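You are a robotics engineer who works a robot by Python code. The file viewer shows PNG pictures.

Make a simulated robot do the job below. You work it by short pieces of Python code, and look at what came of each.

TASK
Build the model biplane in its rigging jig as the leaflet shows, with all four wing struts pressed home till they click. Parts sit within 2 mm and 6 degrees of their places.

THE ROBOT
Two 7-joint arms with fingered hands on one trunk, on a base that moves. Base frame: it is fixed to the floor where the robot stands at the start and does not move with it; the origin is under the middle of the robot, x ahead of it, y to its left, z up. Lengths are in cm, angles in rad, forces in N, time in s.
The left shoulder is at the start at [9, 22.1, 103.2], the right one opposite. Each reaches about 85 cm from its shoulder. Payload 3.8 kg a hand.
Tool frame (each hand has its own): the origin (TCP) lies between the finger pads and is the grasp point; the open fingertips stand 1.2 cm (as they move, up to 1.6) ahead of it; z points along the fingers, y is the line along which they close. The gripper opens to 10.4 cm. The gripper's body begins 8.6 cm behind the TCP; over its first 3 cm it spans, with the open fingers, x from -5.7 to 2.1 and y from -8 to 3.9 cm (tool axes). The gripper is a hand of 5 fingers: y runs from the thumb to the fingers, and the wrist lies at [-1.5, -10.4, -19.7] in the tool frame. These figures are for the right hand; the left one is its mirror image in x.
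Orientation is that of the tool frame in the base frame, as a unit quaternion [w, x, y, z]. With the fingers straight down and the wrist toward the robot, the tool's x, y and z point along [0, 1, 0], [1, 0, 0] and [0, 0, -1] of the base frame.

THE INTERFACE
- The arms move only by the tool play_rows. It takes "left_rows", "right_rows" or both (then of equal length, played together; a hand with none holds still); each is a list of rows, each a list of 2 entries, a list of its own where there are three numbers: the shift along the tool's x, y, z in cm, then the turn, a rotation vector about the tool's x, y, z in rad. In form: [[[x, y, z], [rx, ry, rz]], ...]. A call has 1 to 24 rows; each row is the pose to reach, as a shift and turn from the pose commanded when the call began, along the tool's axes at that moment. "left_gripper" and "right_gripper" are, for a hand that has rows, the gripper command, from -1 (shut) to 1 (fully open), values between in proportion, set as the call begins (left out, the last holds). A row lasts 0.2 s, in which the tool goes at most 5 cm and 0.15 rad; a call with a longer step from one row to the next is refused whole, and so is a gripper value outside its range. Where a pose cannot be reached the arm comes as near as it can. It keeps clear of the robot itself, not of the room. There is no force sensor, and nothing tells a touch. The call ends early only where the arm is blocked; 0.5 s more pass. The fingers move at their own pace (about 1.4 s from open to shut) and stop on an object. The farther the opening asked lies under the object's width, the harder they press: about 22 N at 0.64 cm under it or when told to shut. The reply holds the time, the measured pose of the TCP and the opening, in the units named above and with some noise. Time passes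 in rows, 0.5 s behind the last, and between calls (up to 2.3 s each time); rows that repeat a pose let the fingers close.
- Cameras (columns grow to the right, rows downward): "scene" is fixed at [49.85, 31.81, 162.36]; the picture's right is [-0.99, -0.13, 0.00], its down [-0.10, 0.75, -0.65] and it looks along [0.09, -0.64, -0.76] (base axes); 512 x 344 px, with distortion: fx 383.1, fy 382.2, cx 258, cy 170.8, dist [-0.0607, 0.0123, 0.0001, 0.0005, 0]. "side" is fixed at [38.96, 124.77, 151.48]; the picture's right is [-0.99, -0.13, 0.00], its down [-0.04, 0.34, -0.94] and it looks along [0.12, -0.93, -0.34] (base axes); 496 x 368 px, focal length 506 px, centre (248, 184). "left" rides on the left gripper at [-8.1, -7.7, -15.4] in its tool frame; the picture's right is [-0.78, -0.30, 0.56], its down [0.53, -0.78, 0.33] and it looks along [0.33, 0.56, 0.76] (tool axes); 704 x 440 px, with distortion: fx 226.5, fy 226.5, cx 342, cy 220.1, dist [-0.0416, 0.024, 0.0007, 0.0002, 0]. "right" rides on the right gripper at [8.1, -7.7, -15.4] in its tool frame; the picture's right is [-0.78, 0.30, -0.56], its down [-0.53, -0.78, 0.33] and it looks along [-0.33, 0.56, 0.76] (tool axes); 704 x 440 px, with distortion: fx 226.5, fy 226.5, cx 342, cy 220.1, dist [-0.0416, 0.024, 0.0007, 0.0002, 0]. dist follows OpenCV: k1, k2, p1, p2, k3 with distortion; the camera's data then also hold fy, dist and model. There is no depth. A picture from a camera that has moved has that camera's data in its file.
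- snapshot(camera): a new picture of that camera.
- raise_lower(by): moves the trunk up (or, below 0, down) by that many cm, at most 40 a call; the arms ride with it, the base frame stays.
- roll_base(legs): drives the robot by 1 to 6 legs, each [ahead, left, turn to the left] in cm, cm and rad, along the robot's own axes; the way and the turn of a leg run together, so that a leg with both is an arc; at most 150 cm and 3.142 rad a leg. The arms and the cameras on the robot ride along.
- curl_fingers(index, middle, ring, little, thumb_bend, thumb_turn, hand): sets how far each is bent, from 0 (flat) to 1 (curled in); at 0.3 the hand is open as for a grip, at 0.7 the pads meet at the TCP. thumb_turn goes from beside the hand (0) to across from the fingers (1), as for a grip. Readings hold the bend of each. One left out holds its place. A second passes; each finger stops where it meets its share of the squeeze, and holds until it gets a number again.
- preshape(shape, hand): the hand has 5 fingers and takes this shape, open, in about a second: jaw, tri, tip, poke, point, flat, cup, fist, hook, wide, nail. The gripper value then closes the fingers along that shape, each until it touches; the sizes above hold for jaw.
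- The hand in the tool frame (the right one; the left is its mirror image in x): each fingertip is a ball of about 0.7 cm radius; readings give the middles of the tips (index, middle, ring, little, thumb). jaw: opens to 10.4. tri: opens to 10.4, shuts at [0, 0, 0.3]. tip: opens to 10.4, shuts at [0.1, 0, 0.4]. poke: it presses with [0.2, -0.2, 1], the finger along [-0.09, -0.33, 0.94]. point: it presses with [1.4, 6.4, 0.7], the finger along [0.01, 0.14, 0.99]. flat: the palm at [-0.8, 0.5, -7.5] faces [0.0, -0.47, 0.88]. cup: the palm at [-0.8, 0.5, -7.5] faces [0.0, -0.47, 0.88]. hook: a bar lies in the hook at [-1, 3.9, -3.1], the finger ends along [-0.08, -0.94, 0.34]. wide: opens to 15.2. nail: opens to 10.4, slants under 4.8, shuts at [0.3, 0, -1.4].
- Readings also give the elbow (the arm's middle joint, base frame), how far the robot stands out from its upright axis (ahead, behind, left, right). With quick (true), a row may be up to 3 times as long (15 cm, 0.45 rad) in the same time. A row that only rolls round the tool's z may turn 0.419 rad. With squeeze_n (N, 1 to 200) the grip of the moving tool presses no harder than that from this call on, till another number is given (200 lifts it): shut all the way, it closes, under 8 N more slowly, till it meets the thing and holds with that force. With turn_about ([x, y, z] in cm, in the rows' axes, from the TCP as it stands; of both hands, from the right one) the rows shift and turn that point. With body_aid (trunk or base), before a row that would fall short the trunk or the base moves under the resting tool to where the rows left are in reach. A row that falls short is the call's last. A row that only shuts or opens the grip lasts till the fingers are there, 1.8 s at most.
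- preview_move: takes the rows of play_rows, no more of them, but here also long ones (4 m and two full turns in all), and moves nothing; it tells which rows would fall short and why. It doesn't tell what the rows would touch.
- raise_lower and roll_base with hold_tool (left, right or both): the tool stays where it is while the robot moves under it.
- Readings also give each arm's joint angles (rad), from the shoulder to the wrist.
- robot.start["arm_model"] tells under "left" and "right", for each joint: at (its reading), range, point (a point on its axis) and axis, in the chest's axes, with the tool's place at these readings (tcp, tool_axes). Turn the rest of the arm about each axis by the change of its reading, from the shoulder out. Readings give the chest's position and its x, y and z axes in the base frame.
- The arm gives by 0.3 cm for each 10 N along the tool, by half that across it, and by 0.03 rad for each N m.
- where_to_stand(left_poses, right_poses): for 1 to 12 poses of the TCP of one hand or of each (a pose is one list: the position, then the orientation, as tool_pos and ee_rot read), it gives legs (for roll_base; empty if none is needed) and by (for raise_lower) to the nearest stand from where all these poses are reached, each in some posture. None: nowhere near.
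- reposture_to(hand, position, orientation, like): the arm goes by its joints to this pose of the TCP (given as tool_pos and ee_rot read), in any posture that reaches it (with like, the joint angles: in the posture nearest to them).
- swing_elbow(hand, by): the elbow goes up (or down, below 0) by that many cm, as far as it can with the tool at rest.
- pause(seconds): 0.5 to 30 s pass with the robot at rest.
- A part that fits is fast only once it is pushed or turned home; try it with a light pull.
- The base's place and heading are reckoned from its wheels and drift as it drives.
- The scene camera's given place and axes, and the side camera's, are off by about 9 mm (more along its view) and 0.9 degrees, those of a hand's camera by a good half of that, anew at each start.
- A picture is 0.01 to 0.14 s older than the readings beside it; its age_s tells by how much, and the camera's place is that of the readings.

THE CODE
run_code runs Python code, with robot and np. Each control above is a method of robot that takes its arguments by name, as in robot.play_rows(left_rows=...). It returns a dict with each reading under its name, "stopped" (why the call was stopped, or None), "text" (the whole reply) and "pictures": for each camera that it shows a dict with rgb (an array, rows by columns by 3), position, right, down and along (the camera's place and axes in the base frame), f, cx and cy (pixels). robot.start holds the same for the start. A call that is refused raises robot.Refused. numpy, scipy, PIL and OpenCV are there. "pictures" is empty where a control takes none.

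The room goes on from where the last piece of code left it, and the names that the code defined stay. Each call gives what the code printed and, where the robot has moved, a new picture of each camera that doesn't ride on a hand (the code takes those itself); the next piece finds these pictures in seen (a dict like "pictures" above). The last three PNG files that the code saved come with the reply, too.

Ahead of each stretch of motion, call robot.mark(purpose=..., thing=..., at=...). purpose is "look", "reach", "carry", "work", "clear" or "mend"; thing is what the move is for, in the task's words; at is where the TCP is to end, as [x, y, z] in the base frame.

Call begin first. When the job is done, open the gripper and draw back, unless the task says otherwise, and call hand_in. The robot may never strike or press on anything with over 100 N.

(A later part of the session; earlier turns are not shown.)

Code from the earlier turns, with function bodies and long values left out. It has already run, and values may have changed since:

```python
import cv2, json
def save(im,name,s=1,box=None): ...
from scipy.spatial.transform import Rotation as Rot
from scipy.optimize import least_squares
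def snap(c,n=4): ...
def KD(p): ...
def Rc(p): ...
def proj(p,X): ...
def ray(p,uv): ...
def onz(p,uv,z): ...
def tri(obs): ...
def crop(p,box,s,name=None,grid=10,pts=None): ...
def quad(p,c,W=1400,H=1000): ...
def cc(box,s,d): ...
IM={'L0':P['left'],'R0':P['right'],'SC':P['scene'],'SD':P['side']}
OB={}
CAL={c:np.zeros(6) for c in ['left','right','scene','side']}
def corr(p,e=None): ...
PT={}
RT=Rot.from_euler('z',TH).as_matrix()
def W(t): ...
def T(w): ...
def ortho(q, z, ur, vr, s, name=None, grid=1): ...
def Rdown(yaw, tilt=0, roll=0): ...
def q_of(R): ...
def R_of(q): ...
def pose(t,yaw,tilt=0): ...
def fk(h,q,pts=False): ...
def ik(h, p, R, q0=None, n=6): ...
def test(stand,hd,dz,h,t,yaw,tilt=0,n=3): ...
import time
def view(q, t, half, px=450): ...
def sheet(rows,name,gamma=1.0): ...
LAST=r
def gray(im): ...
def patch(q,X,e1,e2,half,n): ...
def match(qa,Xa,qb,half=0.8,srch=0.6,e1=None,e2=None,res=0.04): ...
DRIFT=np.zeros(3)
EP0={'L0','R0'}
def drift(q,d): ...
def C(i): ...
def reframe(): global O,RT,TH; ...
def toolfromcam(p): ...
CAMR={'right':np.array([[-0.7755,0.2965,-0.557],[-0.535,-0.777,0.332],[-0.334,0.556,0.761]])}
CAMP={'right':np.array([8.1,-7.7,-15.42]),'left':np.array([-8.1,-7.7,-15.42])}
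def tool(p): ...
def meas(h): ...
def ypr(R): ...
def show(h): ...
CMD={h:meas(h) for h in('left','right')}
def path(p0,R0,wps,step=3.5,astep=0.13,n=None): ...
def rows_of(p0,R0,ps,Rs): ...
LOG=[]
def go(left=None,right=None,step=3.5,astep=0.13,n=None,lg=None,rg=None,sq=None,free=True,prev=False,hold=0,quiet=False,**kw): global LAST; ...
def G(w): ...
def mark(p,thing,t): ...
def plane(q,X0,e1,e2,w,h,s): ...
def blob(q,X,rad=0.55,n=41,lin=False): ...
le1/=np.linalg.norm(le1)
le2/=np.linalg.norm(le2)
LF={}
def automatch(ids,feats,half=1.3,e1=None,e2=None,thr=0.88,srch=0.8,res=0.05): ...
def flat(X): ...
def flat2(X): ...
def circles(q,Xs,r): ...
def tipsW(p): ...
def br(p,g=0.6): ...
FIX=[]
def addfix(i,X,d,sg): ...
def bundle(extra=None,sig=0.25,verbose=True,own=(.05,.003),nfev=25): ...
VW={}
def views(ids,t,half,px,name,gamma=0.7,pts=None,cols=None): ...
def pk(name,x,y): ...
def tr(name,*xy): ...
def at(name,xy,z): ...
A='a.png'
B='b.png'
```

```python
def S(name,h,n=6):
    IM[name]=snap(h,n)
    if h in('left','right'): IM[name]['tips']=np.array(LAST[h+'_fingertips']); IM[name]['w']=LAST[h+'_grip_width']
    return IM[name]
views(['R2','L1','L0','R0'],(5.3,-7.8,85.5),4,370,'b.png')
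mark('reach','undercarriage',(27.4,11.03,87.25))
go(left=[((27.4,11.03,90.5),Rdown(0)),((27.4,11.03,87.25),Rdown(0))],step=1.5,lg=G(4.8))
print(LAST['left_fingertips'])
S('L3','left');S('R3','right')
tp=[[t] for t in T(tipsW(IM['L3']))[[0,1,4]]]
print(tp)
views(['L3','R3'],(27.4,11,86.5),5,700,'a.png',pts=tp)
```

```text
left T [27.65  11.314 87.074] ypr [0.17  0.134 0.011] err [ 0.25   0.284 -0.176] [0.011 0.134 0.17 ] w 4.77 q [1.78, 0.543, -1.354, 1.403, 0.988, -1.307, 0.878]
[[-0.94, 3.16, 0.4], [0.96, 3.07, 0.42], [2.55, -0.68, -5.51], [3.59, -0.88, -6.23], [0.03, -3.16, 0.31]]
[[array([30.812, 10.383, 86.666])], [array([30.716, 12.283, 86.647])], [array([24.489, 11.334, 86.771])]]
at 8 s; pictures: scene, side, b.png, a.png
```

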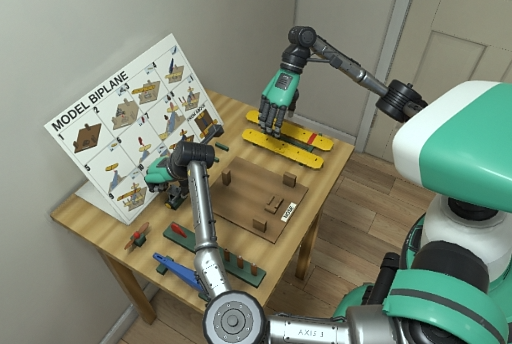

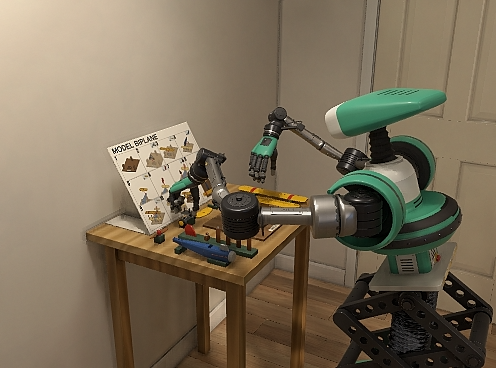

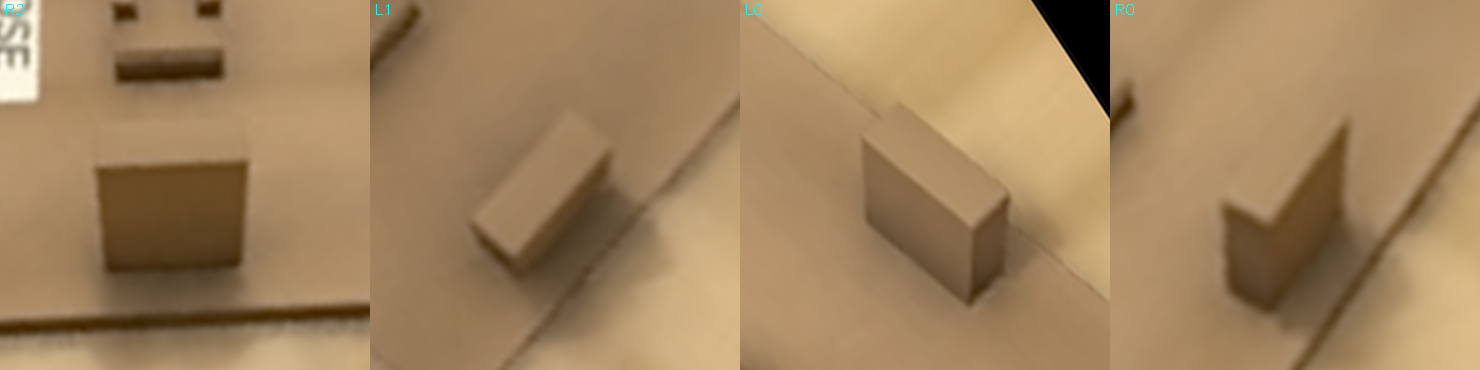

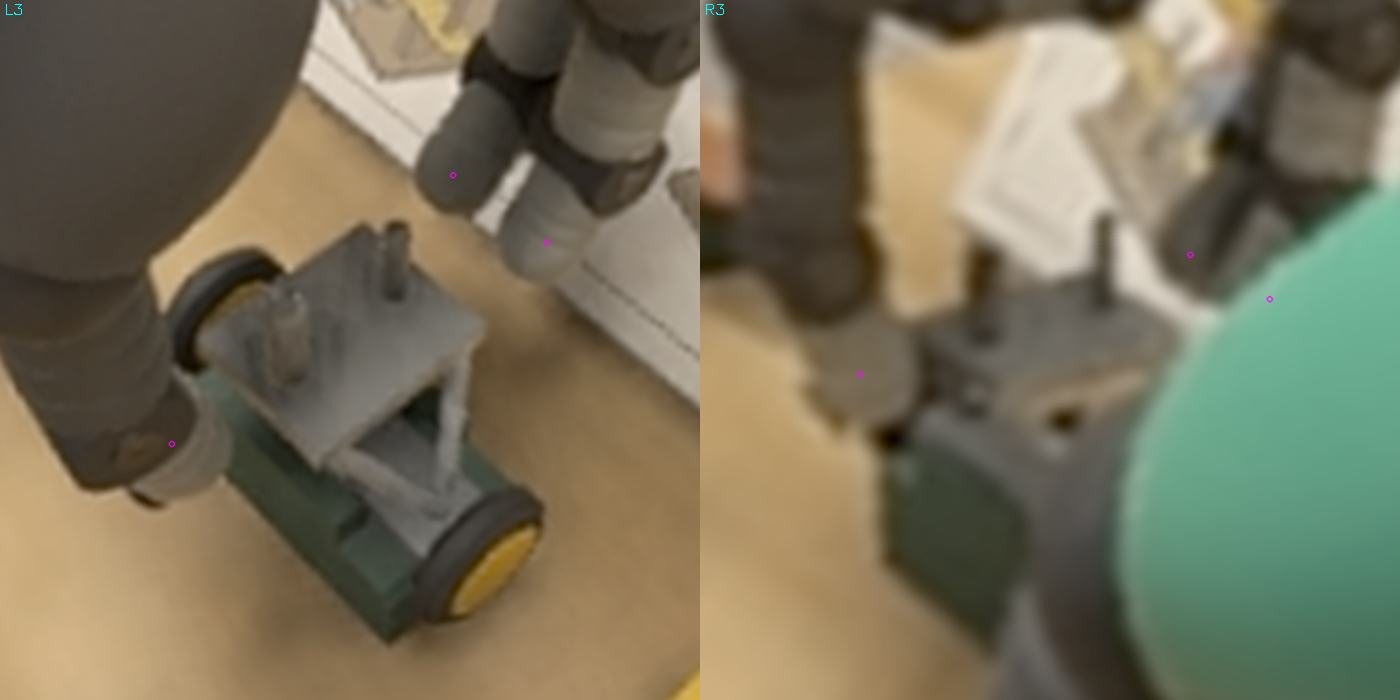

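```python
show('left');show('right')
for i in ['L2','L3','R2','R3']: print(i,T(tool(IM[i])[0]),ypr(tool(IM[i])[1]))
print(robot.snapshot(camera='left')['text'])
print(tr(B,(96,167),(515,258),(1008,196),(1268,224)),tr(B,(248,160),(612,150),(1349,118)))
OB['L3']={};OB['R3']={}
automatch(['L3','R3'],LF,e1=le1,e2=le2,thr=0.88)
automatch(['R3'],{'n0':0,'n1':0},half=1.2,thr=0.85)
for i in ['L3','R3']:
    d=np.array([proj(C(i),PT[k])[0]-OB[i][k] for k in OB[i]]); print(i,len(d),d.mean(0),d.std(0))
print(np.abs(IM['R3']['rgb'][250:,:300]-IM['R2']['rgb'][250:,:300]).mean())
print(cv2.phaseCorrelate(gray(IM['R3']['rgb'][200:,100:320]).astype(float),gray(IM['R2']['rgb'][200:,100:320]).astype(float)))
```

```text
left T [27.65  11.314 87.074] ypr [0.17  0.134 0.011]
right T [ 12.654 -18.003  92.956] ypr [89.764 -0.033  0.348]
L2 [26.387 10.631 93.608] [-0.296  0.113  0.026]
L3 [27.65  11.314 87.074] [0.17  0.134 0.011]
R2 [ 12.645 -18.007  92.952] [89.838 -0.018  0.358]
R3 [ 12.654 -18.003  92.956] [89.764 -0.033  0.348]
taken
(array([ 3.421, -8.292, 86.834]), np.float64(2.6)) (array([ 6.507, -8.383, 86.995]), np.float64(2.6))
L3 7 [ 0.038 -2.324] [1.118 0.489]
R3 17 [ 0.448 -0.192] [0.056 0.218]
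6.980664717348927
((0.5665985325501879, 0.0321411024545597), 0.9963661774095528)
at 8 s; pictures: none, as the robot has not moved
```

```python
for e in LOG:
    cp,cR=np.array(e[7]),np.array(e[8]).T; a,Rr=fk(e[1],e[6]); a=cp+cR@a; Rr=cR@Rr
    print(e[1],'cam',T(e[2]),ypr(e[3]),'read',T(e[4]),ypr(R_of(e[5])),'fk',T(a),ypr(Rr))
def locate(i,sig=0.3,own=(.15,.006),verbose=True):
    p=IM[i]; ks=[k for k in OB[i] if k in PT]; X=np.array([PT[k] for k in ks]); uv=np.array([OB[i][k] for k in ks])
    def f(e): return np.r_[((proj(corr(p,CAL[p['cam']]+e),X)-uv)/sig).ravel(),e/np.array([own[0]]*3+[own[1]]*3)]
    s=least_squares(f,np.zeros(6),loss='soft_l1',f_scale=1.5); p['own']=s.x
    d=proj(C(i),X)-uv
    if verbose:
        a,R=truetool(i); a0,R0=tool(p)
        print(i,'n',len(ks),'rms %.2f'%np.sqrt((d**2).mean()),{k:np.round(v,1).tolist() for k,v in zip(ks,d) if abs(v).max()>0.9},'own',s.x,'tool',T(a),ypr(R),'minus given',T(a)-T(a0))
def truetool(i):
    p=IM[i]; return tool(corr(p,p.get('own',np.zeros(6))))
locate('L3');locate('R3')
save(br(IM['L3'],0.8),'l.png',2)
```

```text
left cam [26.387 10.631 93.608] [-0.296  0.113  0.026] read [26.324 10.727 93.39 ] [-0.273  0.095  0.065] fk [26.376 10.69  93.491] [-0.284  0.012  0.07 ]
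right cam [ 12.645 -18.007  92.952] [89.838 -0.018  0.358] read [ 12.755 -18.034  92.94 ] [89.853 -0.049  0.359] fk [ 12.661 -18.035  92.893] [89.884 -0.023  0.372]
left cam [27.65  11.314 87.074] [0.17  0.134 0.011] read [27.49  11.232 87.06 ] [ 0.14   0.13  -0.189] fk [27.549 11.148 87.161] [ 0.071  0.063 -0.031]
L3 n 7 rms 0.05 {} own [ 0.03  -0.062 -0.147 -0.003  0.001 -0.001] tool [27.653 11.196 87.206] [0.061 0.023 0.021] minus given [ 0.003 -0.117  0.132]
R3 n 17 rms 0.09 {} own [ 0.005  0.013  0.071 -0.    -0.002  0.001] tool [ 12.716 -17.955  92.922] [89.791 -0.082  0.233] minus given [ 0.062  0.048 -0.033]
at 8 s; pictures: l.png
```

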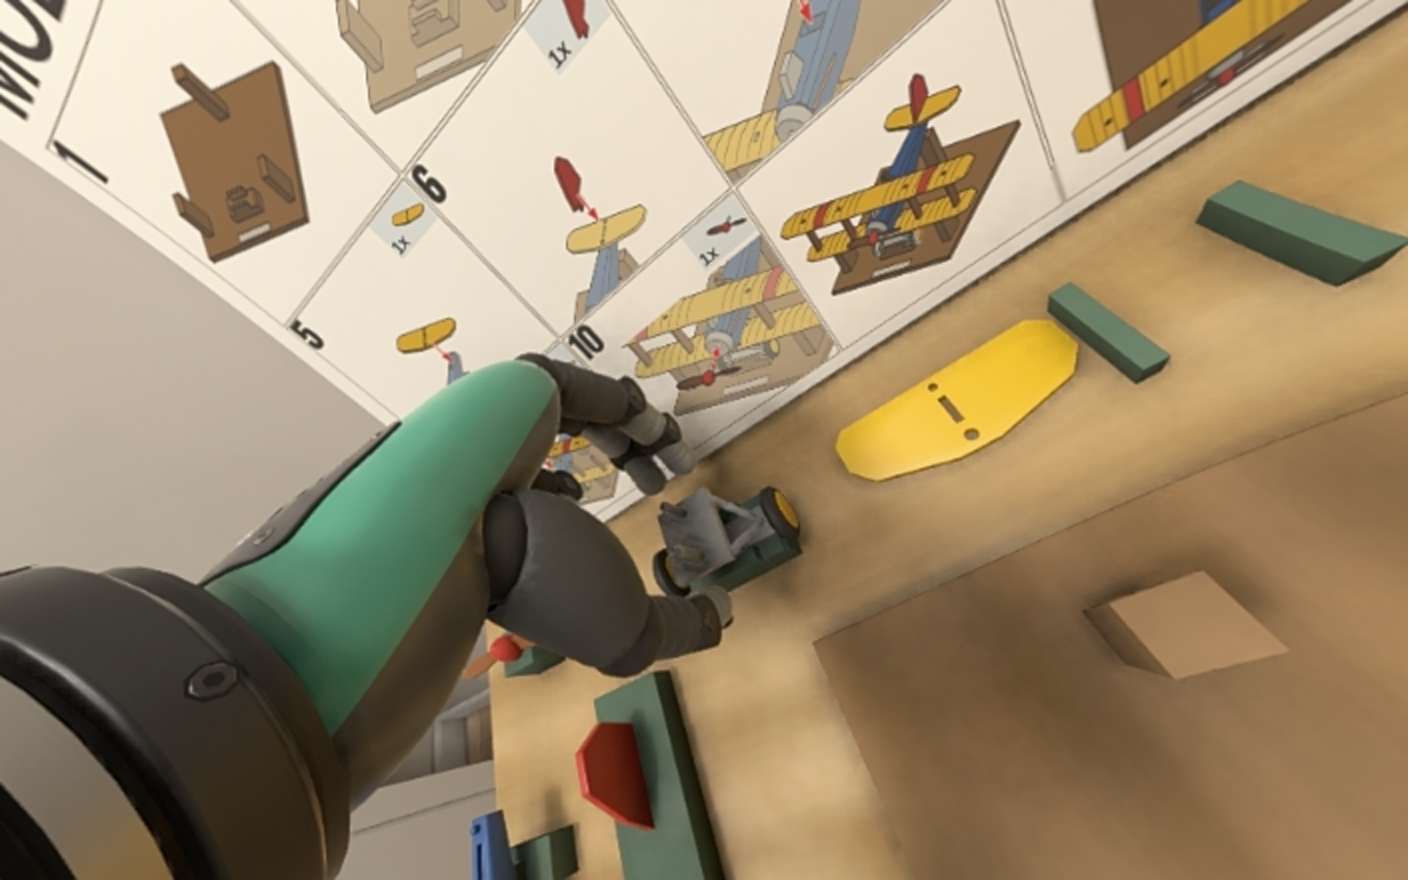

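```python
def fused(h,r=None):
    r=r or LAST
    p1,R1=meas(h); p2,R2=np.array(r[h+'_tool_pos']),R_of(r[h+'_ee_rot'])
    cp,cR=np.array(r['chest position']),np.array(r['chest axes']).T
    u,_,v=np.linalg.svd(cR); cR=u@v
    a,Rr=fk(h,r[h+'_joint angles']); p3,R3=cp+cR@a,cR@Rr
    return 0.3*p1+0.3*p2+0.4*p3,Rot.from_matrix([R1,R2,R3]).mean().as_matrix()
def setpose(p,a,R):
    h=p['cam']; p['position']=a+R@CAMP[h]; p['right'],p['down'],p['along']=CAMR[h]@R.T
def S(name,h,n=6):
    IM[name]=snap(h,n)
    if h in('left','right'):
        IM[name]['tips']=np.array(LAST[h+'_fingertips']); IM[name]['w']=LAST[h+'_grip_width']; setpose(IM[name],*fused(h))
    return IM[name]
NOW={}
def go(left=None,right=None,step=3.5,astep=0.13,n=None,lg=None,rg=None,sq=None,prev=False,hold=0,quiet=False,**kw):
    global LAST
    a={};pl={}
    hs=[(h,w) for h,w in(('left',left),('right',right)) if w is not None]
    if n is None: n=max(len(path(*CMD[h],w,step,astep)[0]) for h,w in hs)
    for h,w in hs:
        ps,Rs=path(*CMD[h],w,step,astep,n); pl[h]=(ps[-1],Rs[-1]); rw=rows_of(*CMD[h],ps,Rs); a[h+'_rows']=rw+[rw[-1]]*hold
    if prev:
        r=robot.preview_move(**a); print(n,r['text'].split('\n')[0] if 'every row is in reach' in r['text'] else r['text']); return 'every row is in reach' in r['text']
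    if lg is not None: a['left_gripper']=float(lg)
    if rg is not None: a['right_gripper']=float(rg)
    if sq is not None: a['squeeze_n']=sq
    r=robot.play_rows(**a,**kw); LAST=r
    if r['stopped']: print('STOPPED',r['stopped'])
    for h,w in hs:
        p,R=fused(h); NOW[h]=(p,R)
        if not quiet: print(h,'T',T(p),'ypr',ypr(R).round(2),'err',(p-pl[h][0])@RT,np.degrees(Rot.from_matrix(R@pl[h][1].T).as_rotvec()@RT).round(2),'w',r[h+'_grip_width'],'q',np.round(r[h+'_joint angles'],2))
        CMD[h]=(p,R) if r['stopped'] else pl[h]
        LOG.append((r['clock'],h,p,R,pl[h],r[h+'_joint angles'],r['chest position']))
    return r
def rel(h,d=(0,0,0),rv=(0,0,0)):
    # waypoint: commanded pose shifted by d and turned by rv (deg), jig axes
    p,R=CMD[h]; return (T(p)+np.array(d,float),Rot.from_rotvec(np.radians(rv)).as_matrix()@RT.T@R)
def pk(name,x,y):
    ids,vs,px,cols=VW[name]; j=int(y//px)*cols+int(x//px); v=vs[j]
    d=ray(v,[x%px-.5,y%px-.5])[0]; uv=proj(v['src'],v['position']+20*d)[0]
    return C(ids[j]),uv,ids[j]
_view=view
def view(q,t,half,px=450):
    v=_view(q,t,half,px); v['src']=q; return v
for h in('left','right'):
    CMD[h]=fused(h)
print(T(CMD['left'][0]))
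setpose(IM['L3'],*fused('left')); locate('L3',own=(.06,.002))
CMD['left']=truetool('L3')
mark('reach','undercarriage',(27.4,11.03,87.25))
go(left=[((27.4,11.03,87.27),Rdown(0))],n=1,lg=-1,sq=10,hold=5)
print(LAST['left_fingertips'])
S('L4','left');S('R4','right')
for i in['L4']:
    OB[i]={}; automatch([i],LF,e1=le1,e2=le2); locate(i,own=(.06,.002))
tp=[[t] for t in T(tipsW(IM['L4']))[[0,1,4]]]+[[(26.4,11.02,87.08)],[(28.38,11.03,87.08)],[(27.39,7.69,84.34)]]
views(['L4','R4'],(27.4,11,86.5),5,700,'a.png',pts=tp)
```

```text
[27.561 11.223 87.105]
L3 n 7 rms 0.06 {} own [-0.026 -0.084 -0.037 -0.002  0.002 -0.001] tool [27.652 11.196 87.2  ] [0.056 0.003 0.003] minus given [ 0.092 -0.027  0.095]
left T [27.389 11.055 87.17 ] ypr [ 0.15  0.1  -0.03] err [-0.011  0.025 -0.1  ] [-0.03  0.1   0.15] w 2.72 q [ 1.78  0.54 -1.35  1.41  0.99 -1.31  0.88]
[[-0.84, 2.02, 0.42], [0.88, 1.97, 0.4], [2.55, -0.71, -6.08], [3.62, -0.74, -6.51], [0.0, -2.15, 0.25]]
L4 n 7 rms 0.10 {} own [-0.021 -0.093 -0.03  -0.002  0.001 -0.001] tool [27.483 11.013 87.252] [0.067 0.025 0.015] minus given [ 0.094 -0.042  0.082]
at 10 s; pictures: scene, side, a.png
```

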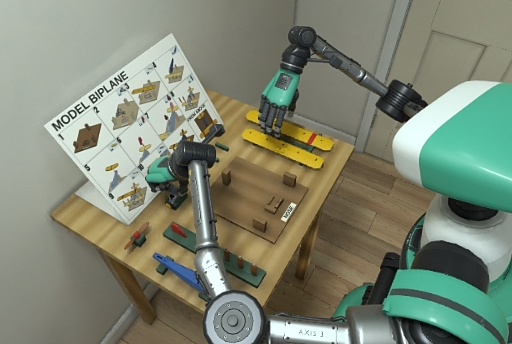

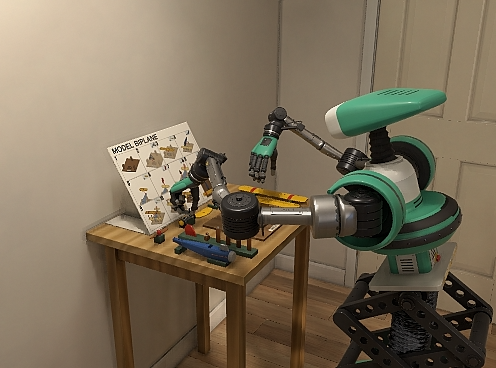

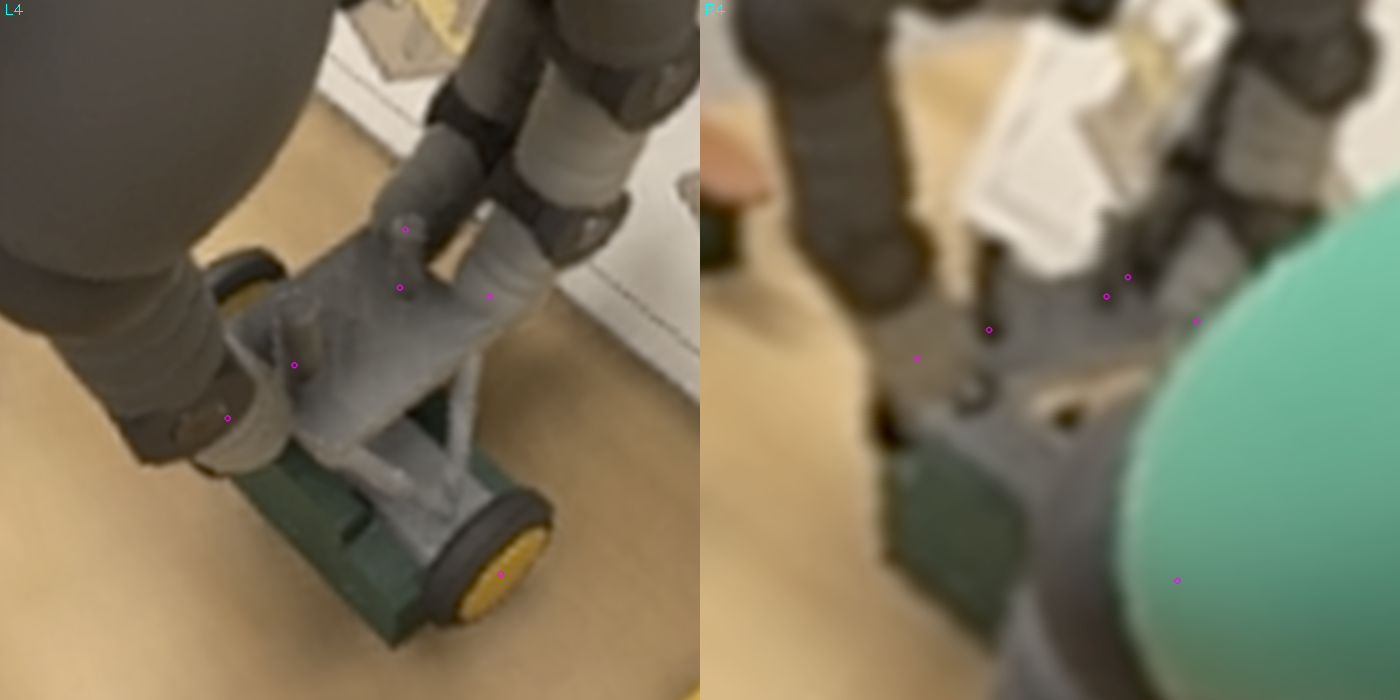

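```python
a,R=truetool('L4')
def inhand(i,pts):
    a,R=truetool(i); return (W(pts)-a)@R
def outhand(i,loc):
    a,R=truetool(i); return T(a+np.array(loc)@R.T)
UC=inhand('L4',[(26.4,11.02,87.08),(28.38,11.03,87.08),(27.39,7.69,84.34),(27.39,11.03,84.05)]); print(UC)
mark('carry','undercarriage',(5.3,0,87.25))
wp=[((27.4,11.03,89.3),Rdown(0)),((24,9.8,91.3),Rdown(0)),((8,1.3,91),Rdown(0)),((5.25,0.02,88.8),Rdown(0))]
if go(left=wp,step=2.5,prev=True):
    go(left=wp,step=2.5)
    S('L5','left');S('R5','right');S('SC5','scene')
    for i in['L5','R5']:
        OB[i]={}; automatch([i],LF,e1=le1,e2=le2); automatch([i],{'n0':0,'n1':0},half=1.2,thr=0.85);automatch([i],{k:0 for k in['nNL','nNR','nFL','nFR','jNR','jNL','h1','h2','h3','h4','c1','c2','u1','u2','u3','u4']},half=0.6,thr=0.85,srch=0.5); locate(i,own=(.06,.002))
    print(outhand('L5',UC))
    save(br(IM['L5'],0.8),'l.png',2)
    views(['L5','R5'],(5.25,0,86.5),5,700,'a.png',pts=[[t] for t in outhand('L5',UC)])
```

```text
[[ 0.008 -1.083  0.172]
 [ 0.016  0.897  0.171]
 [-3.324 -0.096  2.911]
 [ 0.016 -0.092  3.202]]
14 every row is in reach
left T [ 5.191  0.012 88.696] ypr [ 0.11 -0.01 -0.03] err [-0.059 -0.008 -0.104] [-0.03 -0.01  0.11] w 2.76 q [ 1.82  0.5  -1.38  2.13  0.98 -1.75  1.53]
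L5 n 30 rms 0.23 {'nNR': [0.3, -1.4]} own [-0.024 -0.056  0.086 -0.     0.001 -0.   ] tool [ 5.297  0.045 88.674] [ 0.124 -0.044  0.022] minus given [ 0.105  0.033 -0.021]
R5 n 31 rms 0.16 {} own [-0.037 -0.066  0.078  0.001 -0.002  0.   ] tool [ 12.699 -17.941  92.909] [89.756 -0.055  0.216] minus given [ 0.005  0.076 -0.04 ]
[[ 4.214  0.051 88.501]
 [ 6.194  0.063 88.504]
 [ 5.211 -3.278 85.762]
 [ 5.208  0.062 85.472]]
at 13 s; pictures: scene, side, l.png, a.png
```

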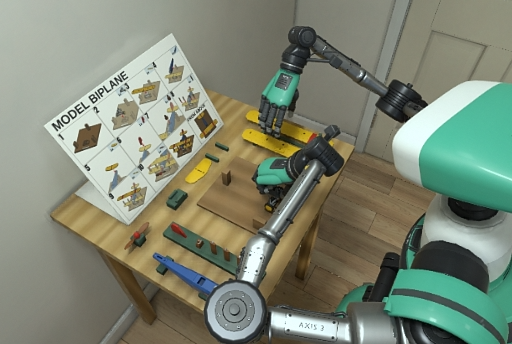

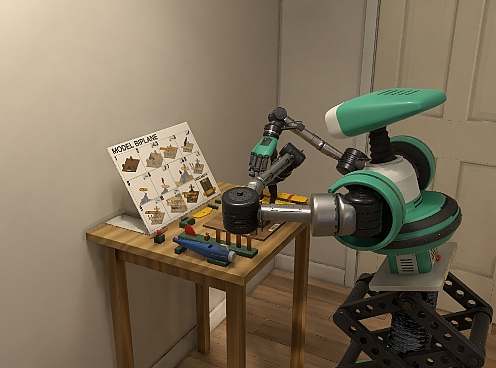

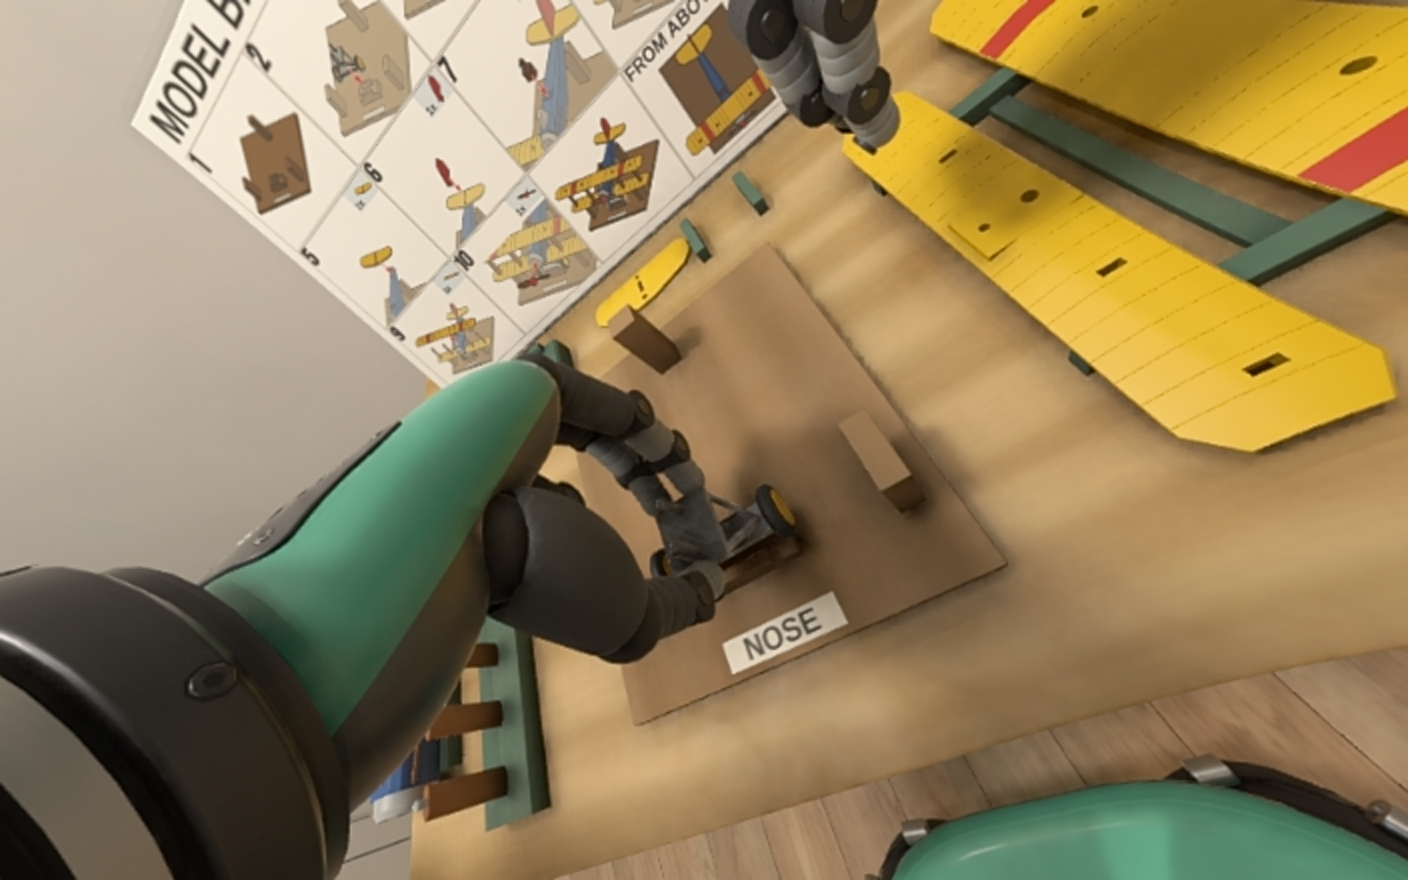

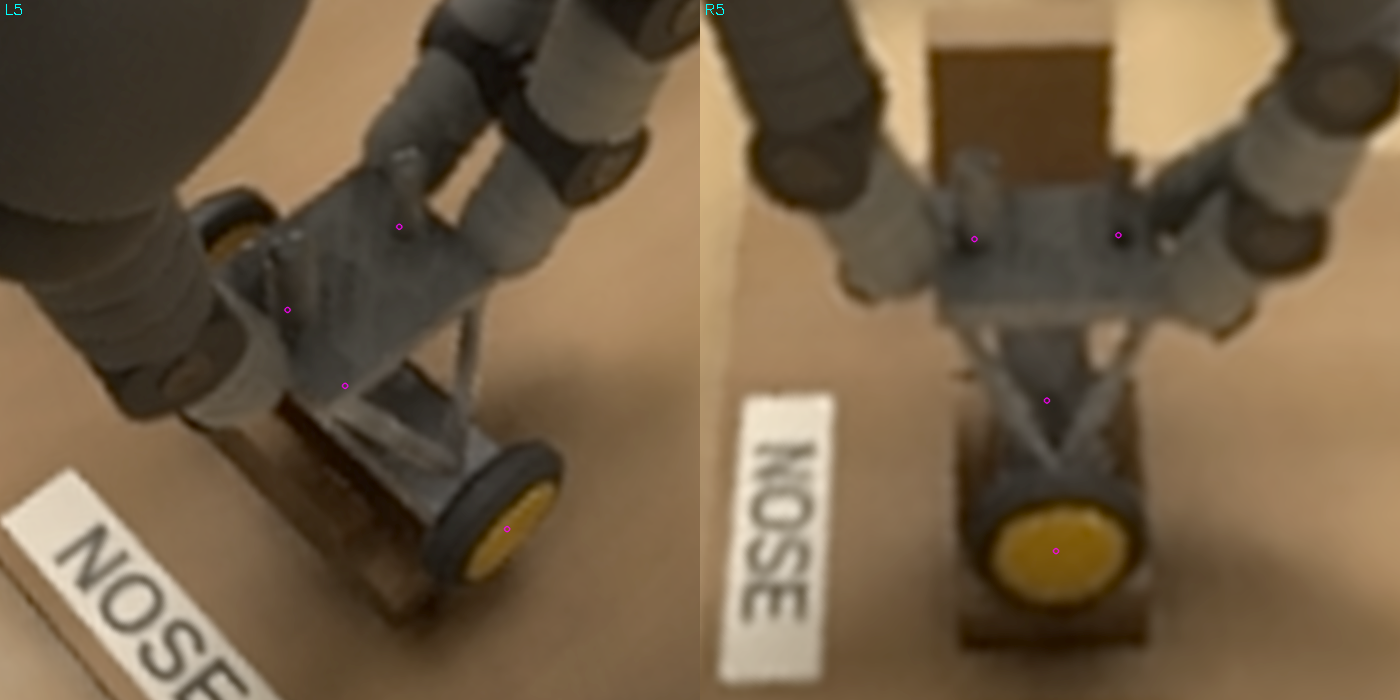

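```python
print(tr('a.png',(511,531),(1059,554)))
def loc(i,verbose=True,ex=()):
    OB[i]={}; automatch([i],LF,e1=le1,e2=le2); automatch([i],{'n0':0,'n1':0},half=1.2,thr=0.88)
    automatch([i],{k:0 for k in SMALL if k not in ex},half=0.6,thr=0.88,srch=0.5)
    if len(OB[i])>=3: locate(i,own=(.07,.002),verbose=verbose)
    elif verbose: print(i,'too few',len(OB[i]))
    KEEP[i]=OB.pop(i)
KEEP={}
for i in['L4','R3','R5']: KEEP[i]=OB.pop(i)
SMALL=['nNL','nNR','nFL','nFR','jNR','jNL','h1','h2','h3','h4','c1','c2','u1','u2','u3','u4']
go(left=[rel('left',(-0.01,-0.02,-1.5))],n=5)
S('L6','left');S('R6','right');loc('L6');loc('R6')
print(outhand('L6',UC))
views(['L6','R6'],(5.25,0,85.5),4.5,700,'a.png',pts=[[t] for t in outhand('L6',UC)])
```

```text
(array([ 5.243, -3.326, 85.748]), np.float64(0.1))
left T [ 5.232  0.028 87.209] ypr [ 0.2   0.11 -0.05] err [-0.008  0.028 -0.091] [-0.05  0.11  0.2 ] w 2.76 q [ 1.79  0.5  -1.4   2.14  0.95 -1.73  1.54]
L6 n 27 rms 0.26 {'nNR': [0.3, -1.5]} own [-0.006 -0.073  0.028 -0.001  0.002 -0.002] tool [ 5.336  0.02  87.239] [0.127 0.043 0.045] minus given [ 0.104 -0.008  0.03 ]
R6 n 31 rms 0.16 {} own [-0.041 -0.074  0.073  0.001 -0.002  0.   ] tool [ 12.69  -17.941  92.916] [89.749 -0.053  0.204] minus given [-0.001  0.076 -0.034]
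[[ 4.253  0.025 87.067]
 [ 6.233  0.038 87.067]
 [ 5.246 -3.302 84.325]
 [ 5.242  0.038 84.037]]
at 15 s; pictures: scene, side, a.png
```

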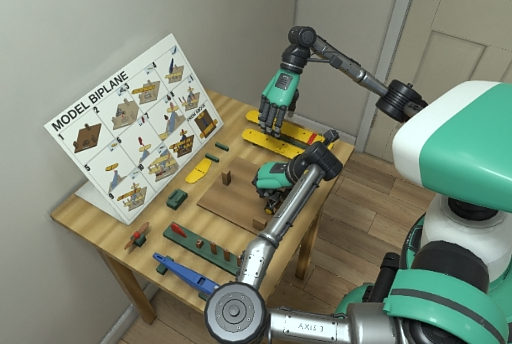

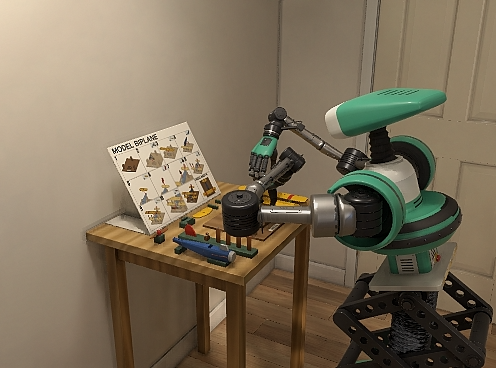

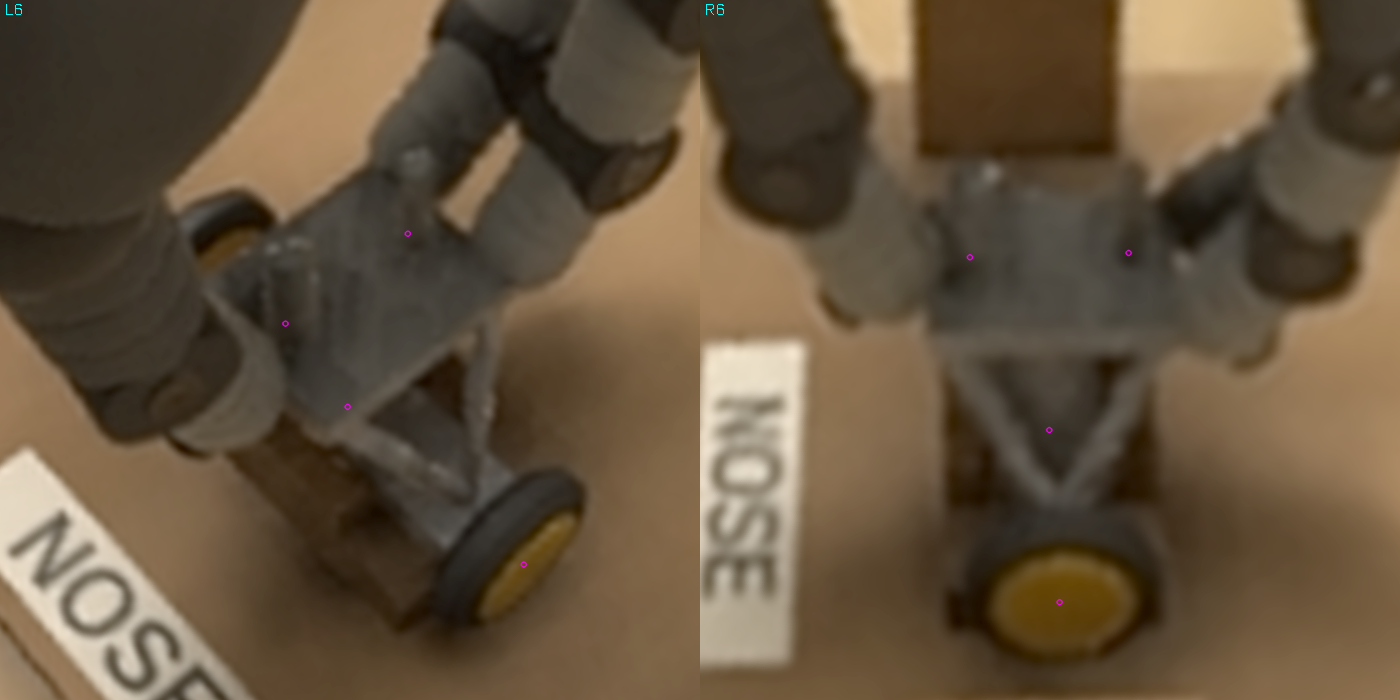

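```python
mark('clear','undercarriage',(7,22,94))
go(left=[rel('left',(0,0,-0.08))],n=1,hold=1,lg=G(5.0))
S('L7','left');loc('L7')
wp=[((5.25,0,90.5),Rdown(0)),((5.5,6,93.5),Rdown(-25)),((7,22,94),Rdown(-90))]
if go(left=wp,prev=True):
    go(left=wp,lg=G(6))
    S('L8','left');S('R8','right');S('SC8','scene');loc('L8');loc('R8')
    views(['L7','R8','L8'],(5.25,0,86.3),4,490,'a.png',pts=[[(4.25,0.02,87.07)],[(6.23,0.02,87.07)],[(4.25,0.02,88.38)],[(6.23,0.02,88.38)],[(5.24,-3.32,84.33)],[(5.24,3.36,84.33)]])
    a=ortho(C('R2'),83.95,(-1,27),(-22,-14.5),40);b=ortho(C('L5'),83.95,(-1,27),(-22,-14.5),40);c=ortho(C('L1'),83.95,(-1,27),(-22,-14.5),40);d=ortho(C('R1'),83.95,(-1,27),(-22,-14.5),40)
    sheet([[a,b,c,d]],'b.png')
    save(br(IM['L8'],0.8),'l.png',2)
```

```text
left T [ 5.28   0.026 87.164] ypr [ 0.19  0.12 -0.07] err [ 0.04   0.026 -0.056] [-0.07  0.12  0.19] w 4.91 q [ 1.79  0.5  -1.4   2.14  0.94 -1.73  1.53]
L7 n 26 rms 0.55 {'nNR': [0.3, -1.4], 'nFL': [-1.0, -3.3]} own [-0.019 -0.063  0.011 -0.001  0.001 -0.001] tool [ 5.374  0.021 87.209] [0.113 0.033 0.005] minus given [ 0.094 -0.004  0.045]
16 every row is in reach
left T [ 6.92  21.981 93.717] ypr [-89.91  -0.4    0.07] err [-0.08  -0.019 -0.283] [-0.4  -0.07  0.09] w 5.89 q [ 1.65  1.14 -1.02  1.78  2.07 -1.53 -0.86]
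L8 n 13 rms 0.15 {} own [-0.064 -0.003  0.005  0.001  0.002 -0.001] tool [ 7.015 21.962 93.771] [-89.888  -0.396   0.22 ] minus given [ 0.095 -0.019  0.054]
R8 n 31 rms 0.16 {} own [-0.02  -0.085  0.011  0.002 -0.003  0.001] tool [ 12.689 -17.93   92.964] [89.75  -0.06   0.151] minus given [-0.002  0.053  0.031]
at 20 s; pictures: scene, side, a.png, b.png, l.png
```

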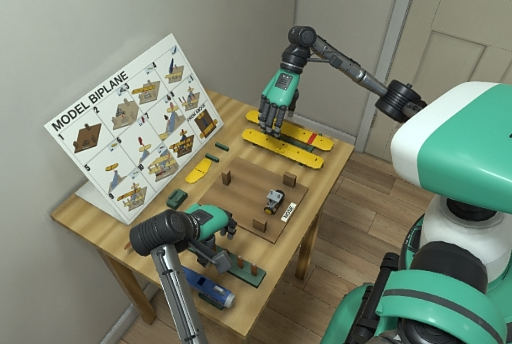

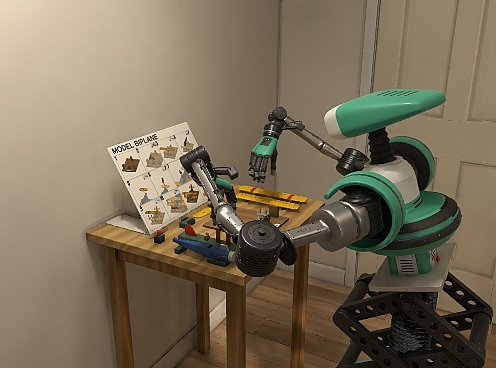

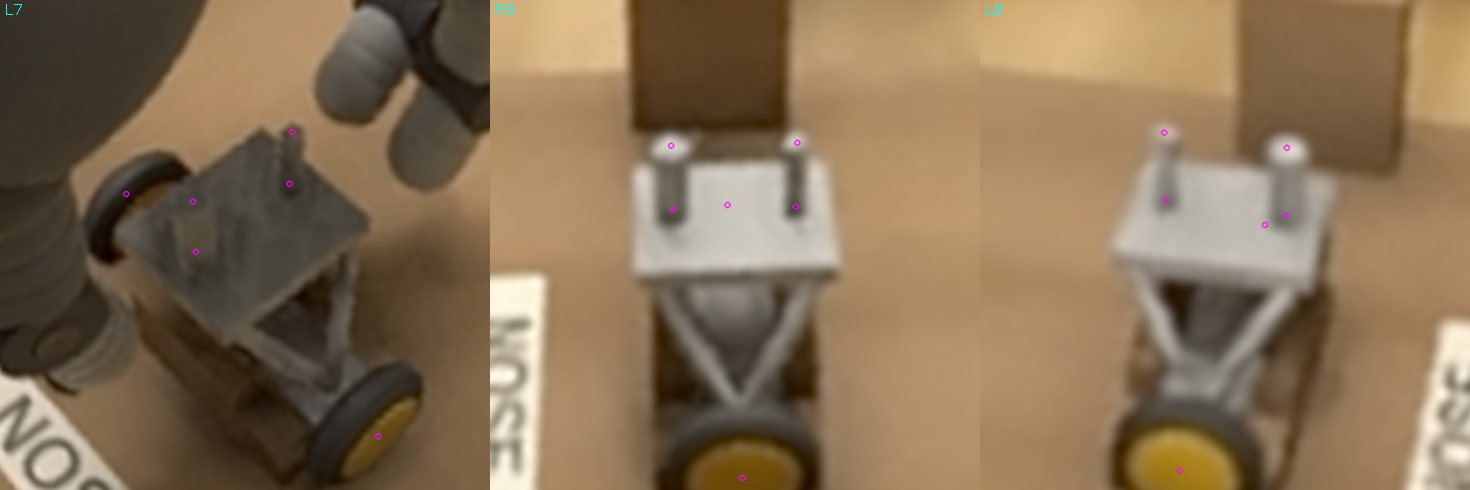

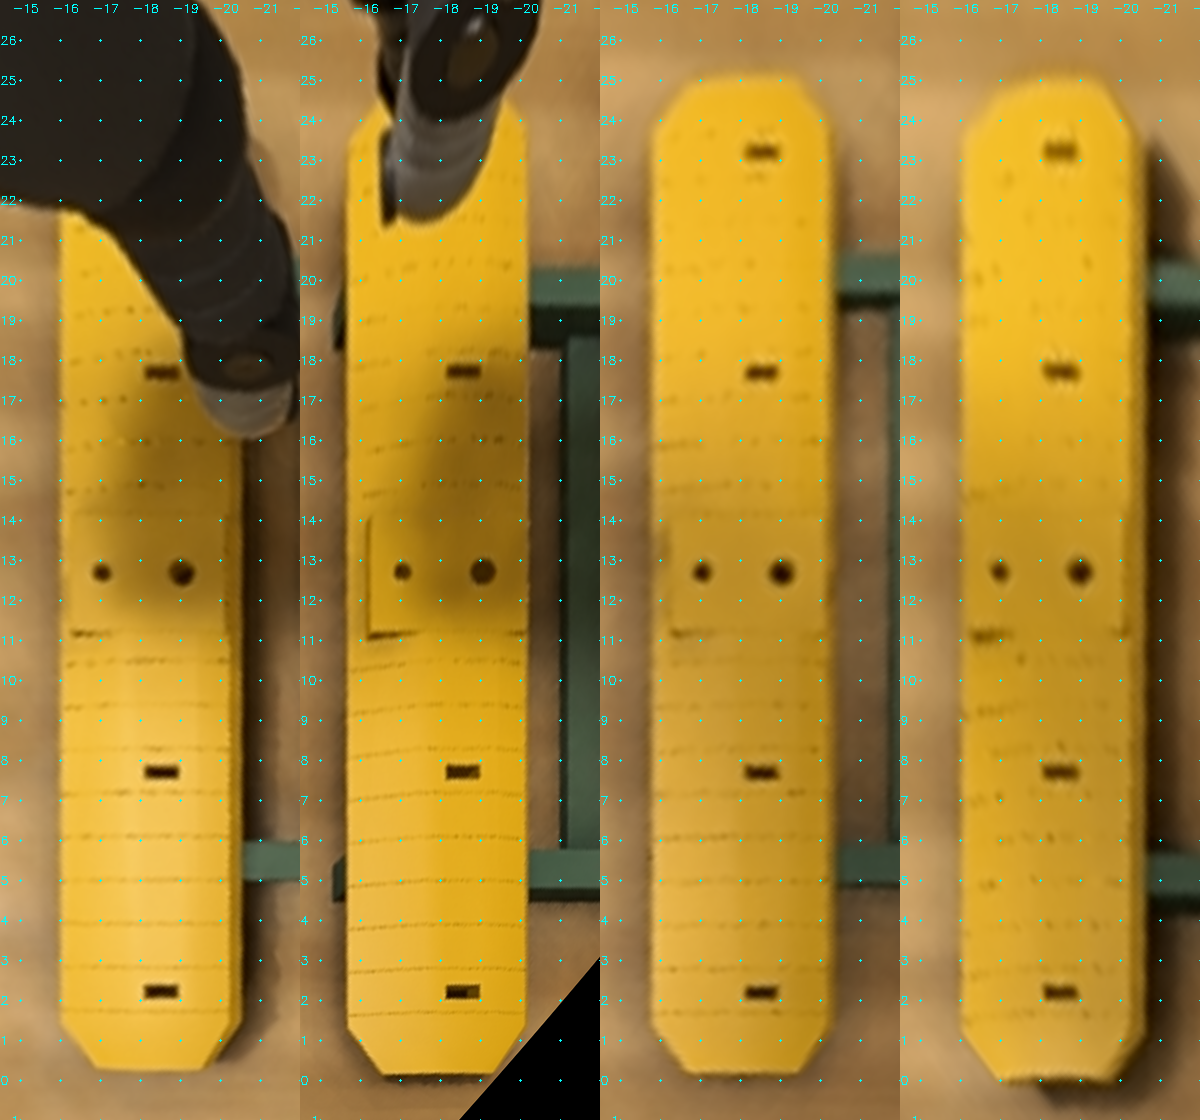

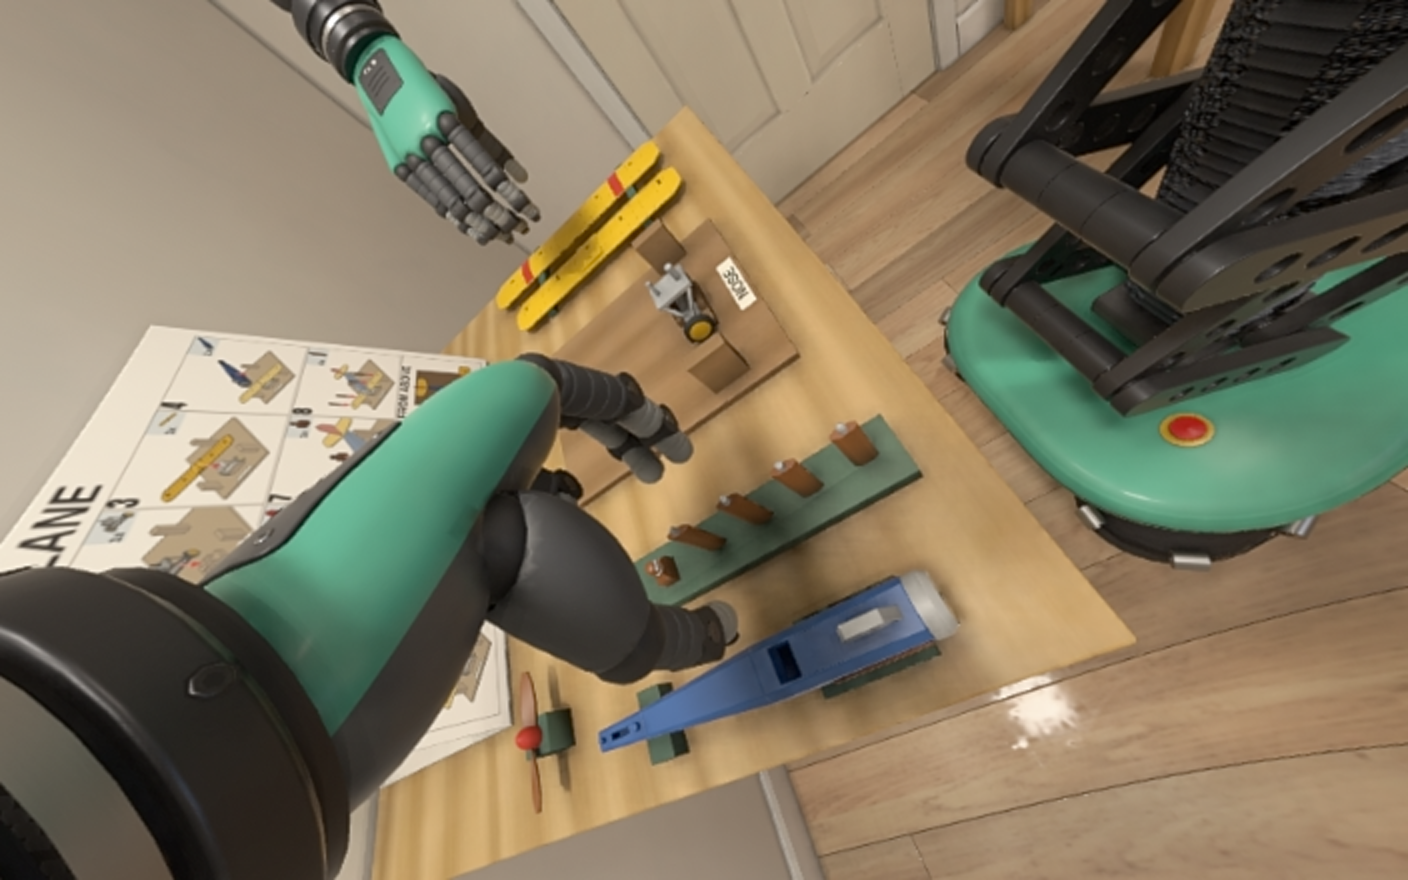

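```python
for i in['L8','R8']: OB[i]=KEEP[i]
for i in['L5','L8','R8','L3']:
    for k in['nNR','nNL','nFL','nFR']: OB[i].pop(k,None)
OB['L8'].update(cc((0,0),2,dict(s1=(840,429),s2=(780,466),s3=(726,501),s4=(676,534),spin=(527,737),jNL=(799,355))))
for i in ['L5','L8','R8']:
    for k in ['h1','h2','h3','h4','c1','c2','u1','u2','u3','u4']:
        if k in OB[i]:
            b=blob(C(i),PT[k],0.7)
            if b is not None and np.linalg.norm(b-OB[i][k])<1.5: OB[i][k]=b
t0=time.time(); s=bundle(flat2,own=(.05,.002),nfev=12); reframe(); print(time.time()-t0)
for k,v in PT.items():
    if k[0]!='f': print(k,T(v),end='; ')
print()
SMALL=['jNR','jNL','h1','h2','h3','h4','c1','c2','u1','u2','u3','u4']
loc('L7')
print('pins',tr('a.png',(196,256),(672,214),(1286,218)),tr('a.png',(291,187),(796,208),(1166,203)))
print('tops',tr('a.png',(194,212),(670,148),(1288,150)),tr('a.png',(292,133),(797,143),(1165,133)))
print('plate',tr('a.png',(226,328),(635,272),(1337,178)),tr('a.png',(371,217),(838,265),(1147,163)),tr('a.png',(262,128),(826,161),(1115,245)))
```

```text
L0 n 29 rms 0.20 {} [-0.028  0.016  0.028  0.     0.    -0.   ]
R0 n 50 rms 0.22 {'lBR': [-0.8, 1.0]} [ 0.027  0.024 -0.003 -0.002 -0.001 -0.   ]
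SC n 53 rms 0.15 {} 
SD n 27 rms 0.18 {} 
L1 n 47 rms 0.16 {} [ 0.082 -0.025 -0.012 -0.001 -0.002  0.   ]
R1 n 14 rms 0.18 {} [ 0.017  0.004 -0.06   0.001  0.004 -0.002]
L2 n 27 rms 0.13 {} [-0.001  0.019  0.036  0.    -0.    -0.   ]
R2 n 32 rms 0.15 {} [-0.009 -0.005  0.079 -0.    -0.001  0.001]
L3 n 7 rms 0.03 {} [-0.001 -0.021 -0.018 -0.001  0.001 -0.001]
L5 n 26 rms 0.06 {} [ 0.016 -0.005  0.065  0.     0.001  0.   ]
L8 n 15 rms 0.35 {'s4': [-1.0, -0.5], 'jNL': [-0.2, -1.1]} [-0.102 -0.033 -0.054  0.001  0.001  0.001]
R8 n 27 rms 0.17 {'c1': [-0.0, -1.1]} [-0.011 -0.05   0.015  0.001 -0.001  0.   ]
  fix L2 [ 0.5 -0.9]  fix L2 [-0.5  0.3]  fix L2 [0.3 1.3]  fix R2 [-0.9 -1. ]  fix R2 [-1.3  0.4]  fix R2 [-1.3  0.1]  fix R2 [1.2 0.5]  fix R2 [ 0.4 -0.1]  fix R2 [0.6 0.1]
{'left': array([ 0.081, -0.182,  0.47 ,  0.003, -0.001, -0.001]), 'right': array([-0.13 , -0.44 ,  0.145, -0.001,  0.005, -0.004])} [-0.073  0.502  0.007]
frame -21.14819653404727 [ 48.034 -22.931   0.   ]
10.14981985092163
c1 [ 12.672 -17.116  83.934]; c2 [ 12.69  -19.084  83.892]; h2 [  7.708 -18.583  83.874]; h3 [ 17.701 -18.535  83.883]; h4 [ 23.209 -18.573  83.883]; jFL [22.469  9.423 82.819]; jFR [22.399 -9.41  82.84 ]; jNL [ 0.043  9.443 82.767]; jNR [ 0.089 -9.455 82.793]; lBL [33.143 23.185 82.542]; lBR [ 32.682 -18.828  82.556]; lTL [ 48.006  23.007 108.598]; lTR [ 47.707 -18.816 108.616]; nFL [ 1.822  3.064 82.842]; nFR [ 1.812 -2.996 82.841]; nNL [ 0.438  3.038 82.841]; nNR [ 0.471 -3.025 82.849]; s1 [ 0.057 19.038 88.474]; s2 [ 3.522 18.991 88.439]; s3 [ 6.996 19.062 88.437]; s4 [10.539 19.107 88.418]; spin [27.872 24.988 85.364]; tNL [-4.94  30.982 82.05 ]; u1 [  3.993 -26.26   83.866]; u2 [  9.486 -26.263  83.873]; h1 [  2.205 -18.584  83.879]; u3 [ 19.481 -26.257  83.879]; u4 [ 24.993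 -26.261  83.885]; n0 [ 1.109  1.171 82.86 ]; n1 [ 1.105 -1.409 82.847]; 
L7 n 22 rms 0.08 {} own [ 0.032 -0.004 -0.01  -0.001  0.001 -0.001] tool [ 5.324 -0.024 87.175] [ 0.102  0.045 -0.001] minus given [ 0.017 -0.02   0.01 ]
pins (array([ 4.242, -0.054, 86.971]), np.float64(0.6)) (array([ 6.236, -0.032, 86.984]), np.float64(0.4))
tops (array([ 4.226, -0.086, 88.285]), np.float64(0.8)) (array([ 6.226, -0.029, 88.339]), np.float64(0.6))
plate (array([ 3.675, -1.363, 86.958]), np.float64(0.7)) (array([ 6.848, -1.256, 86.843]), np.float64(0.3)) (array([ 6.773,  1.213, 86.939]), np.float64(0.8))
at 20 s; pictures: none, as the robot has not moved
```

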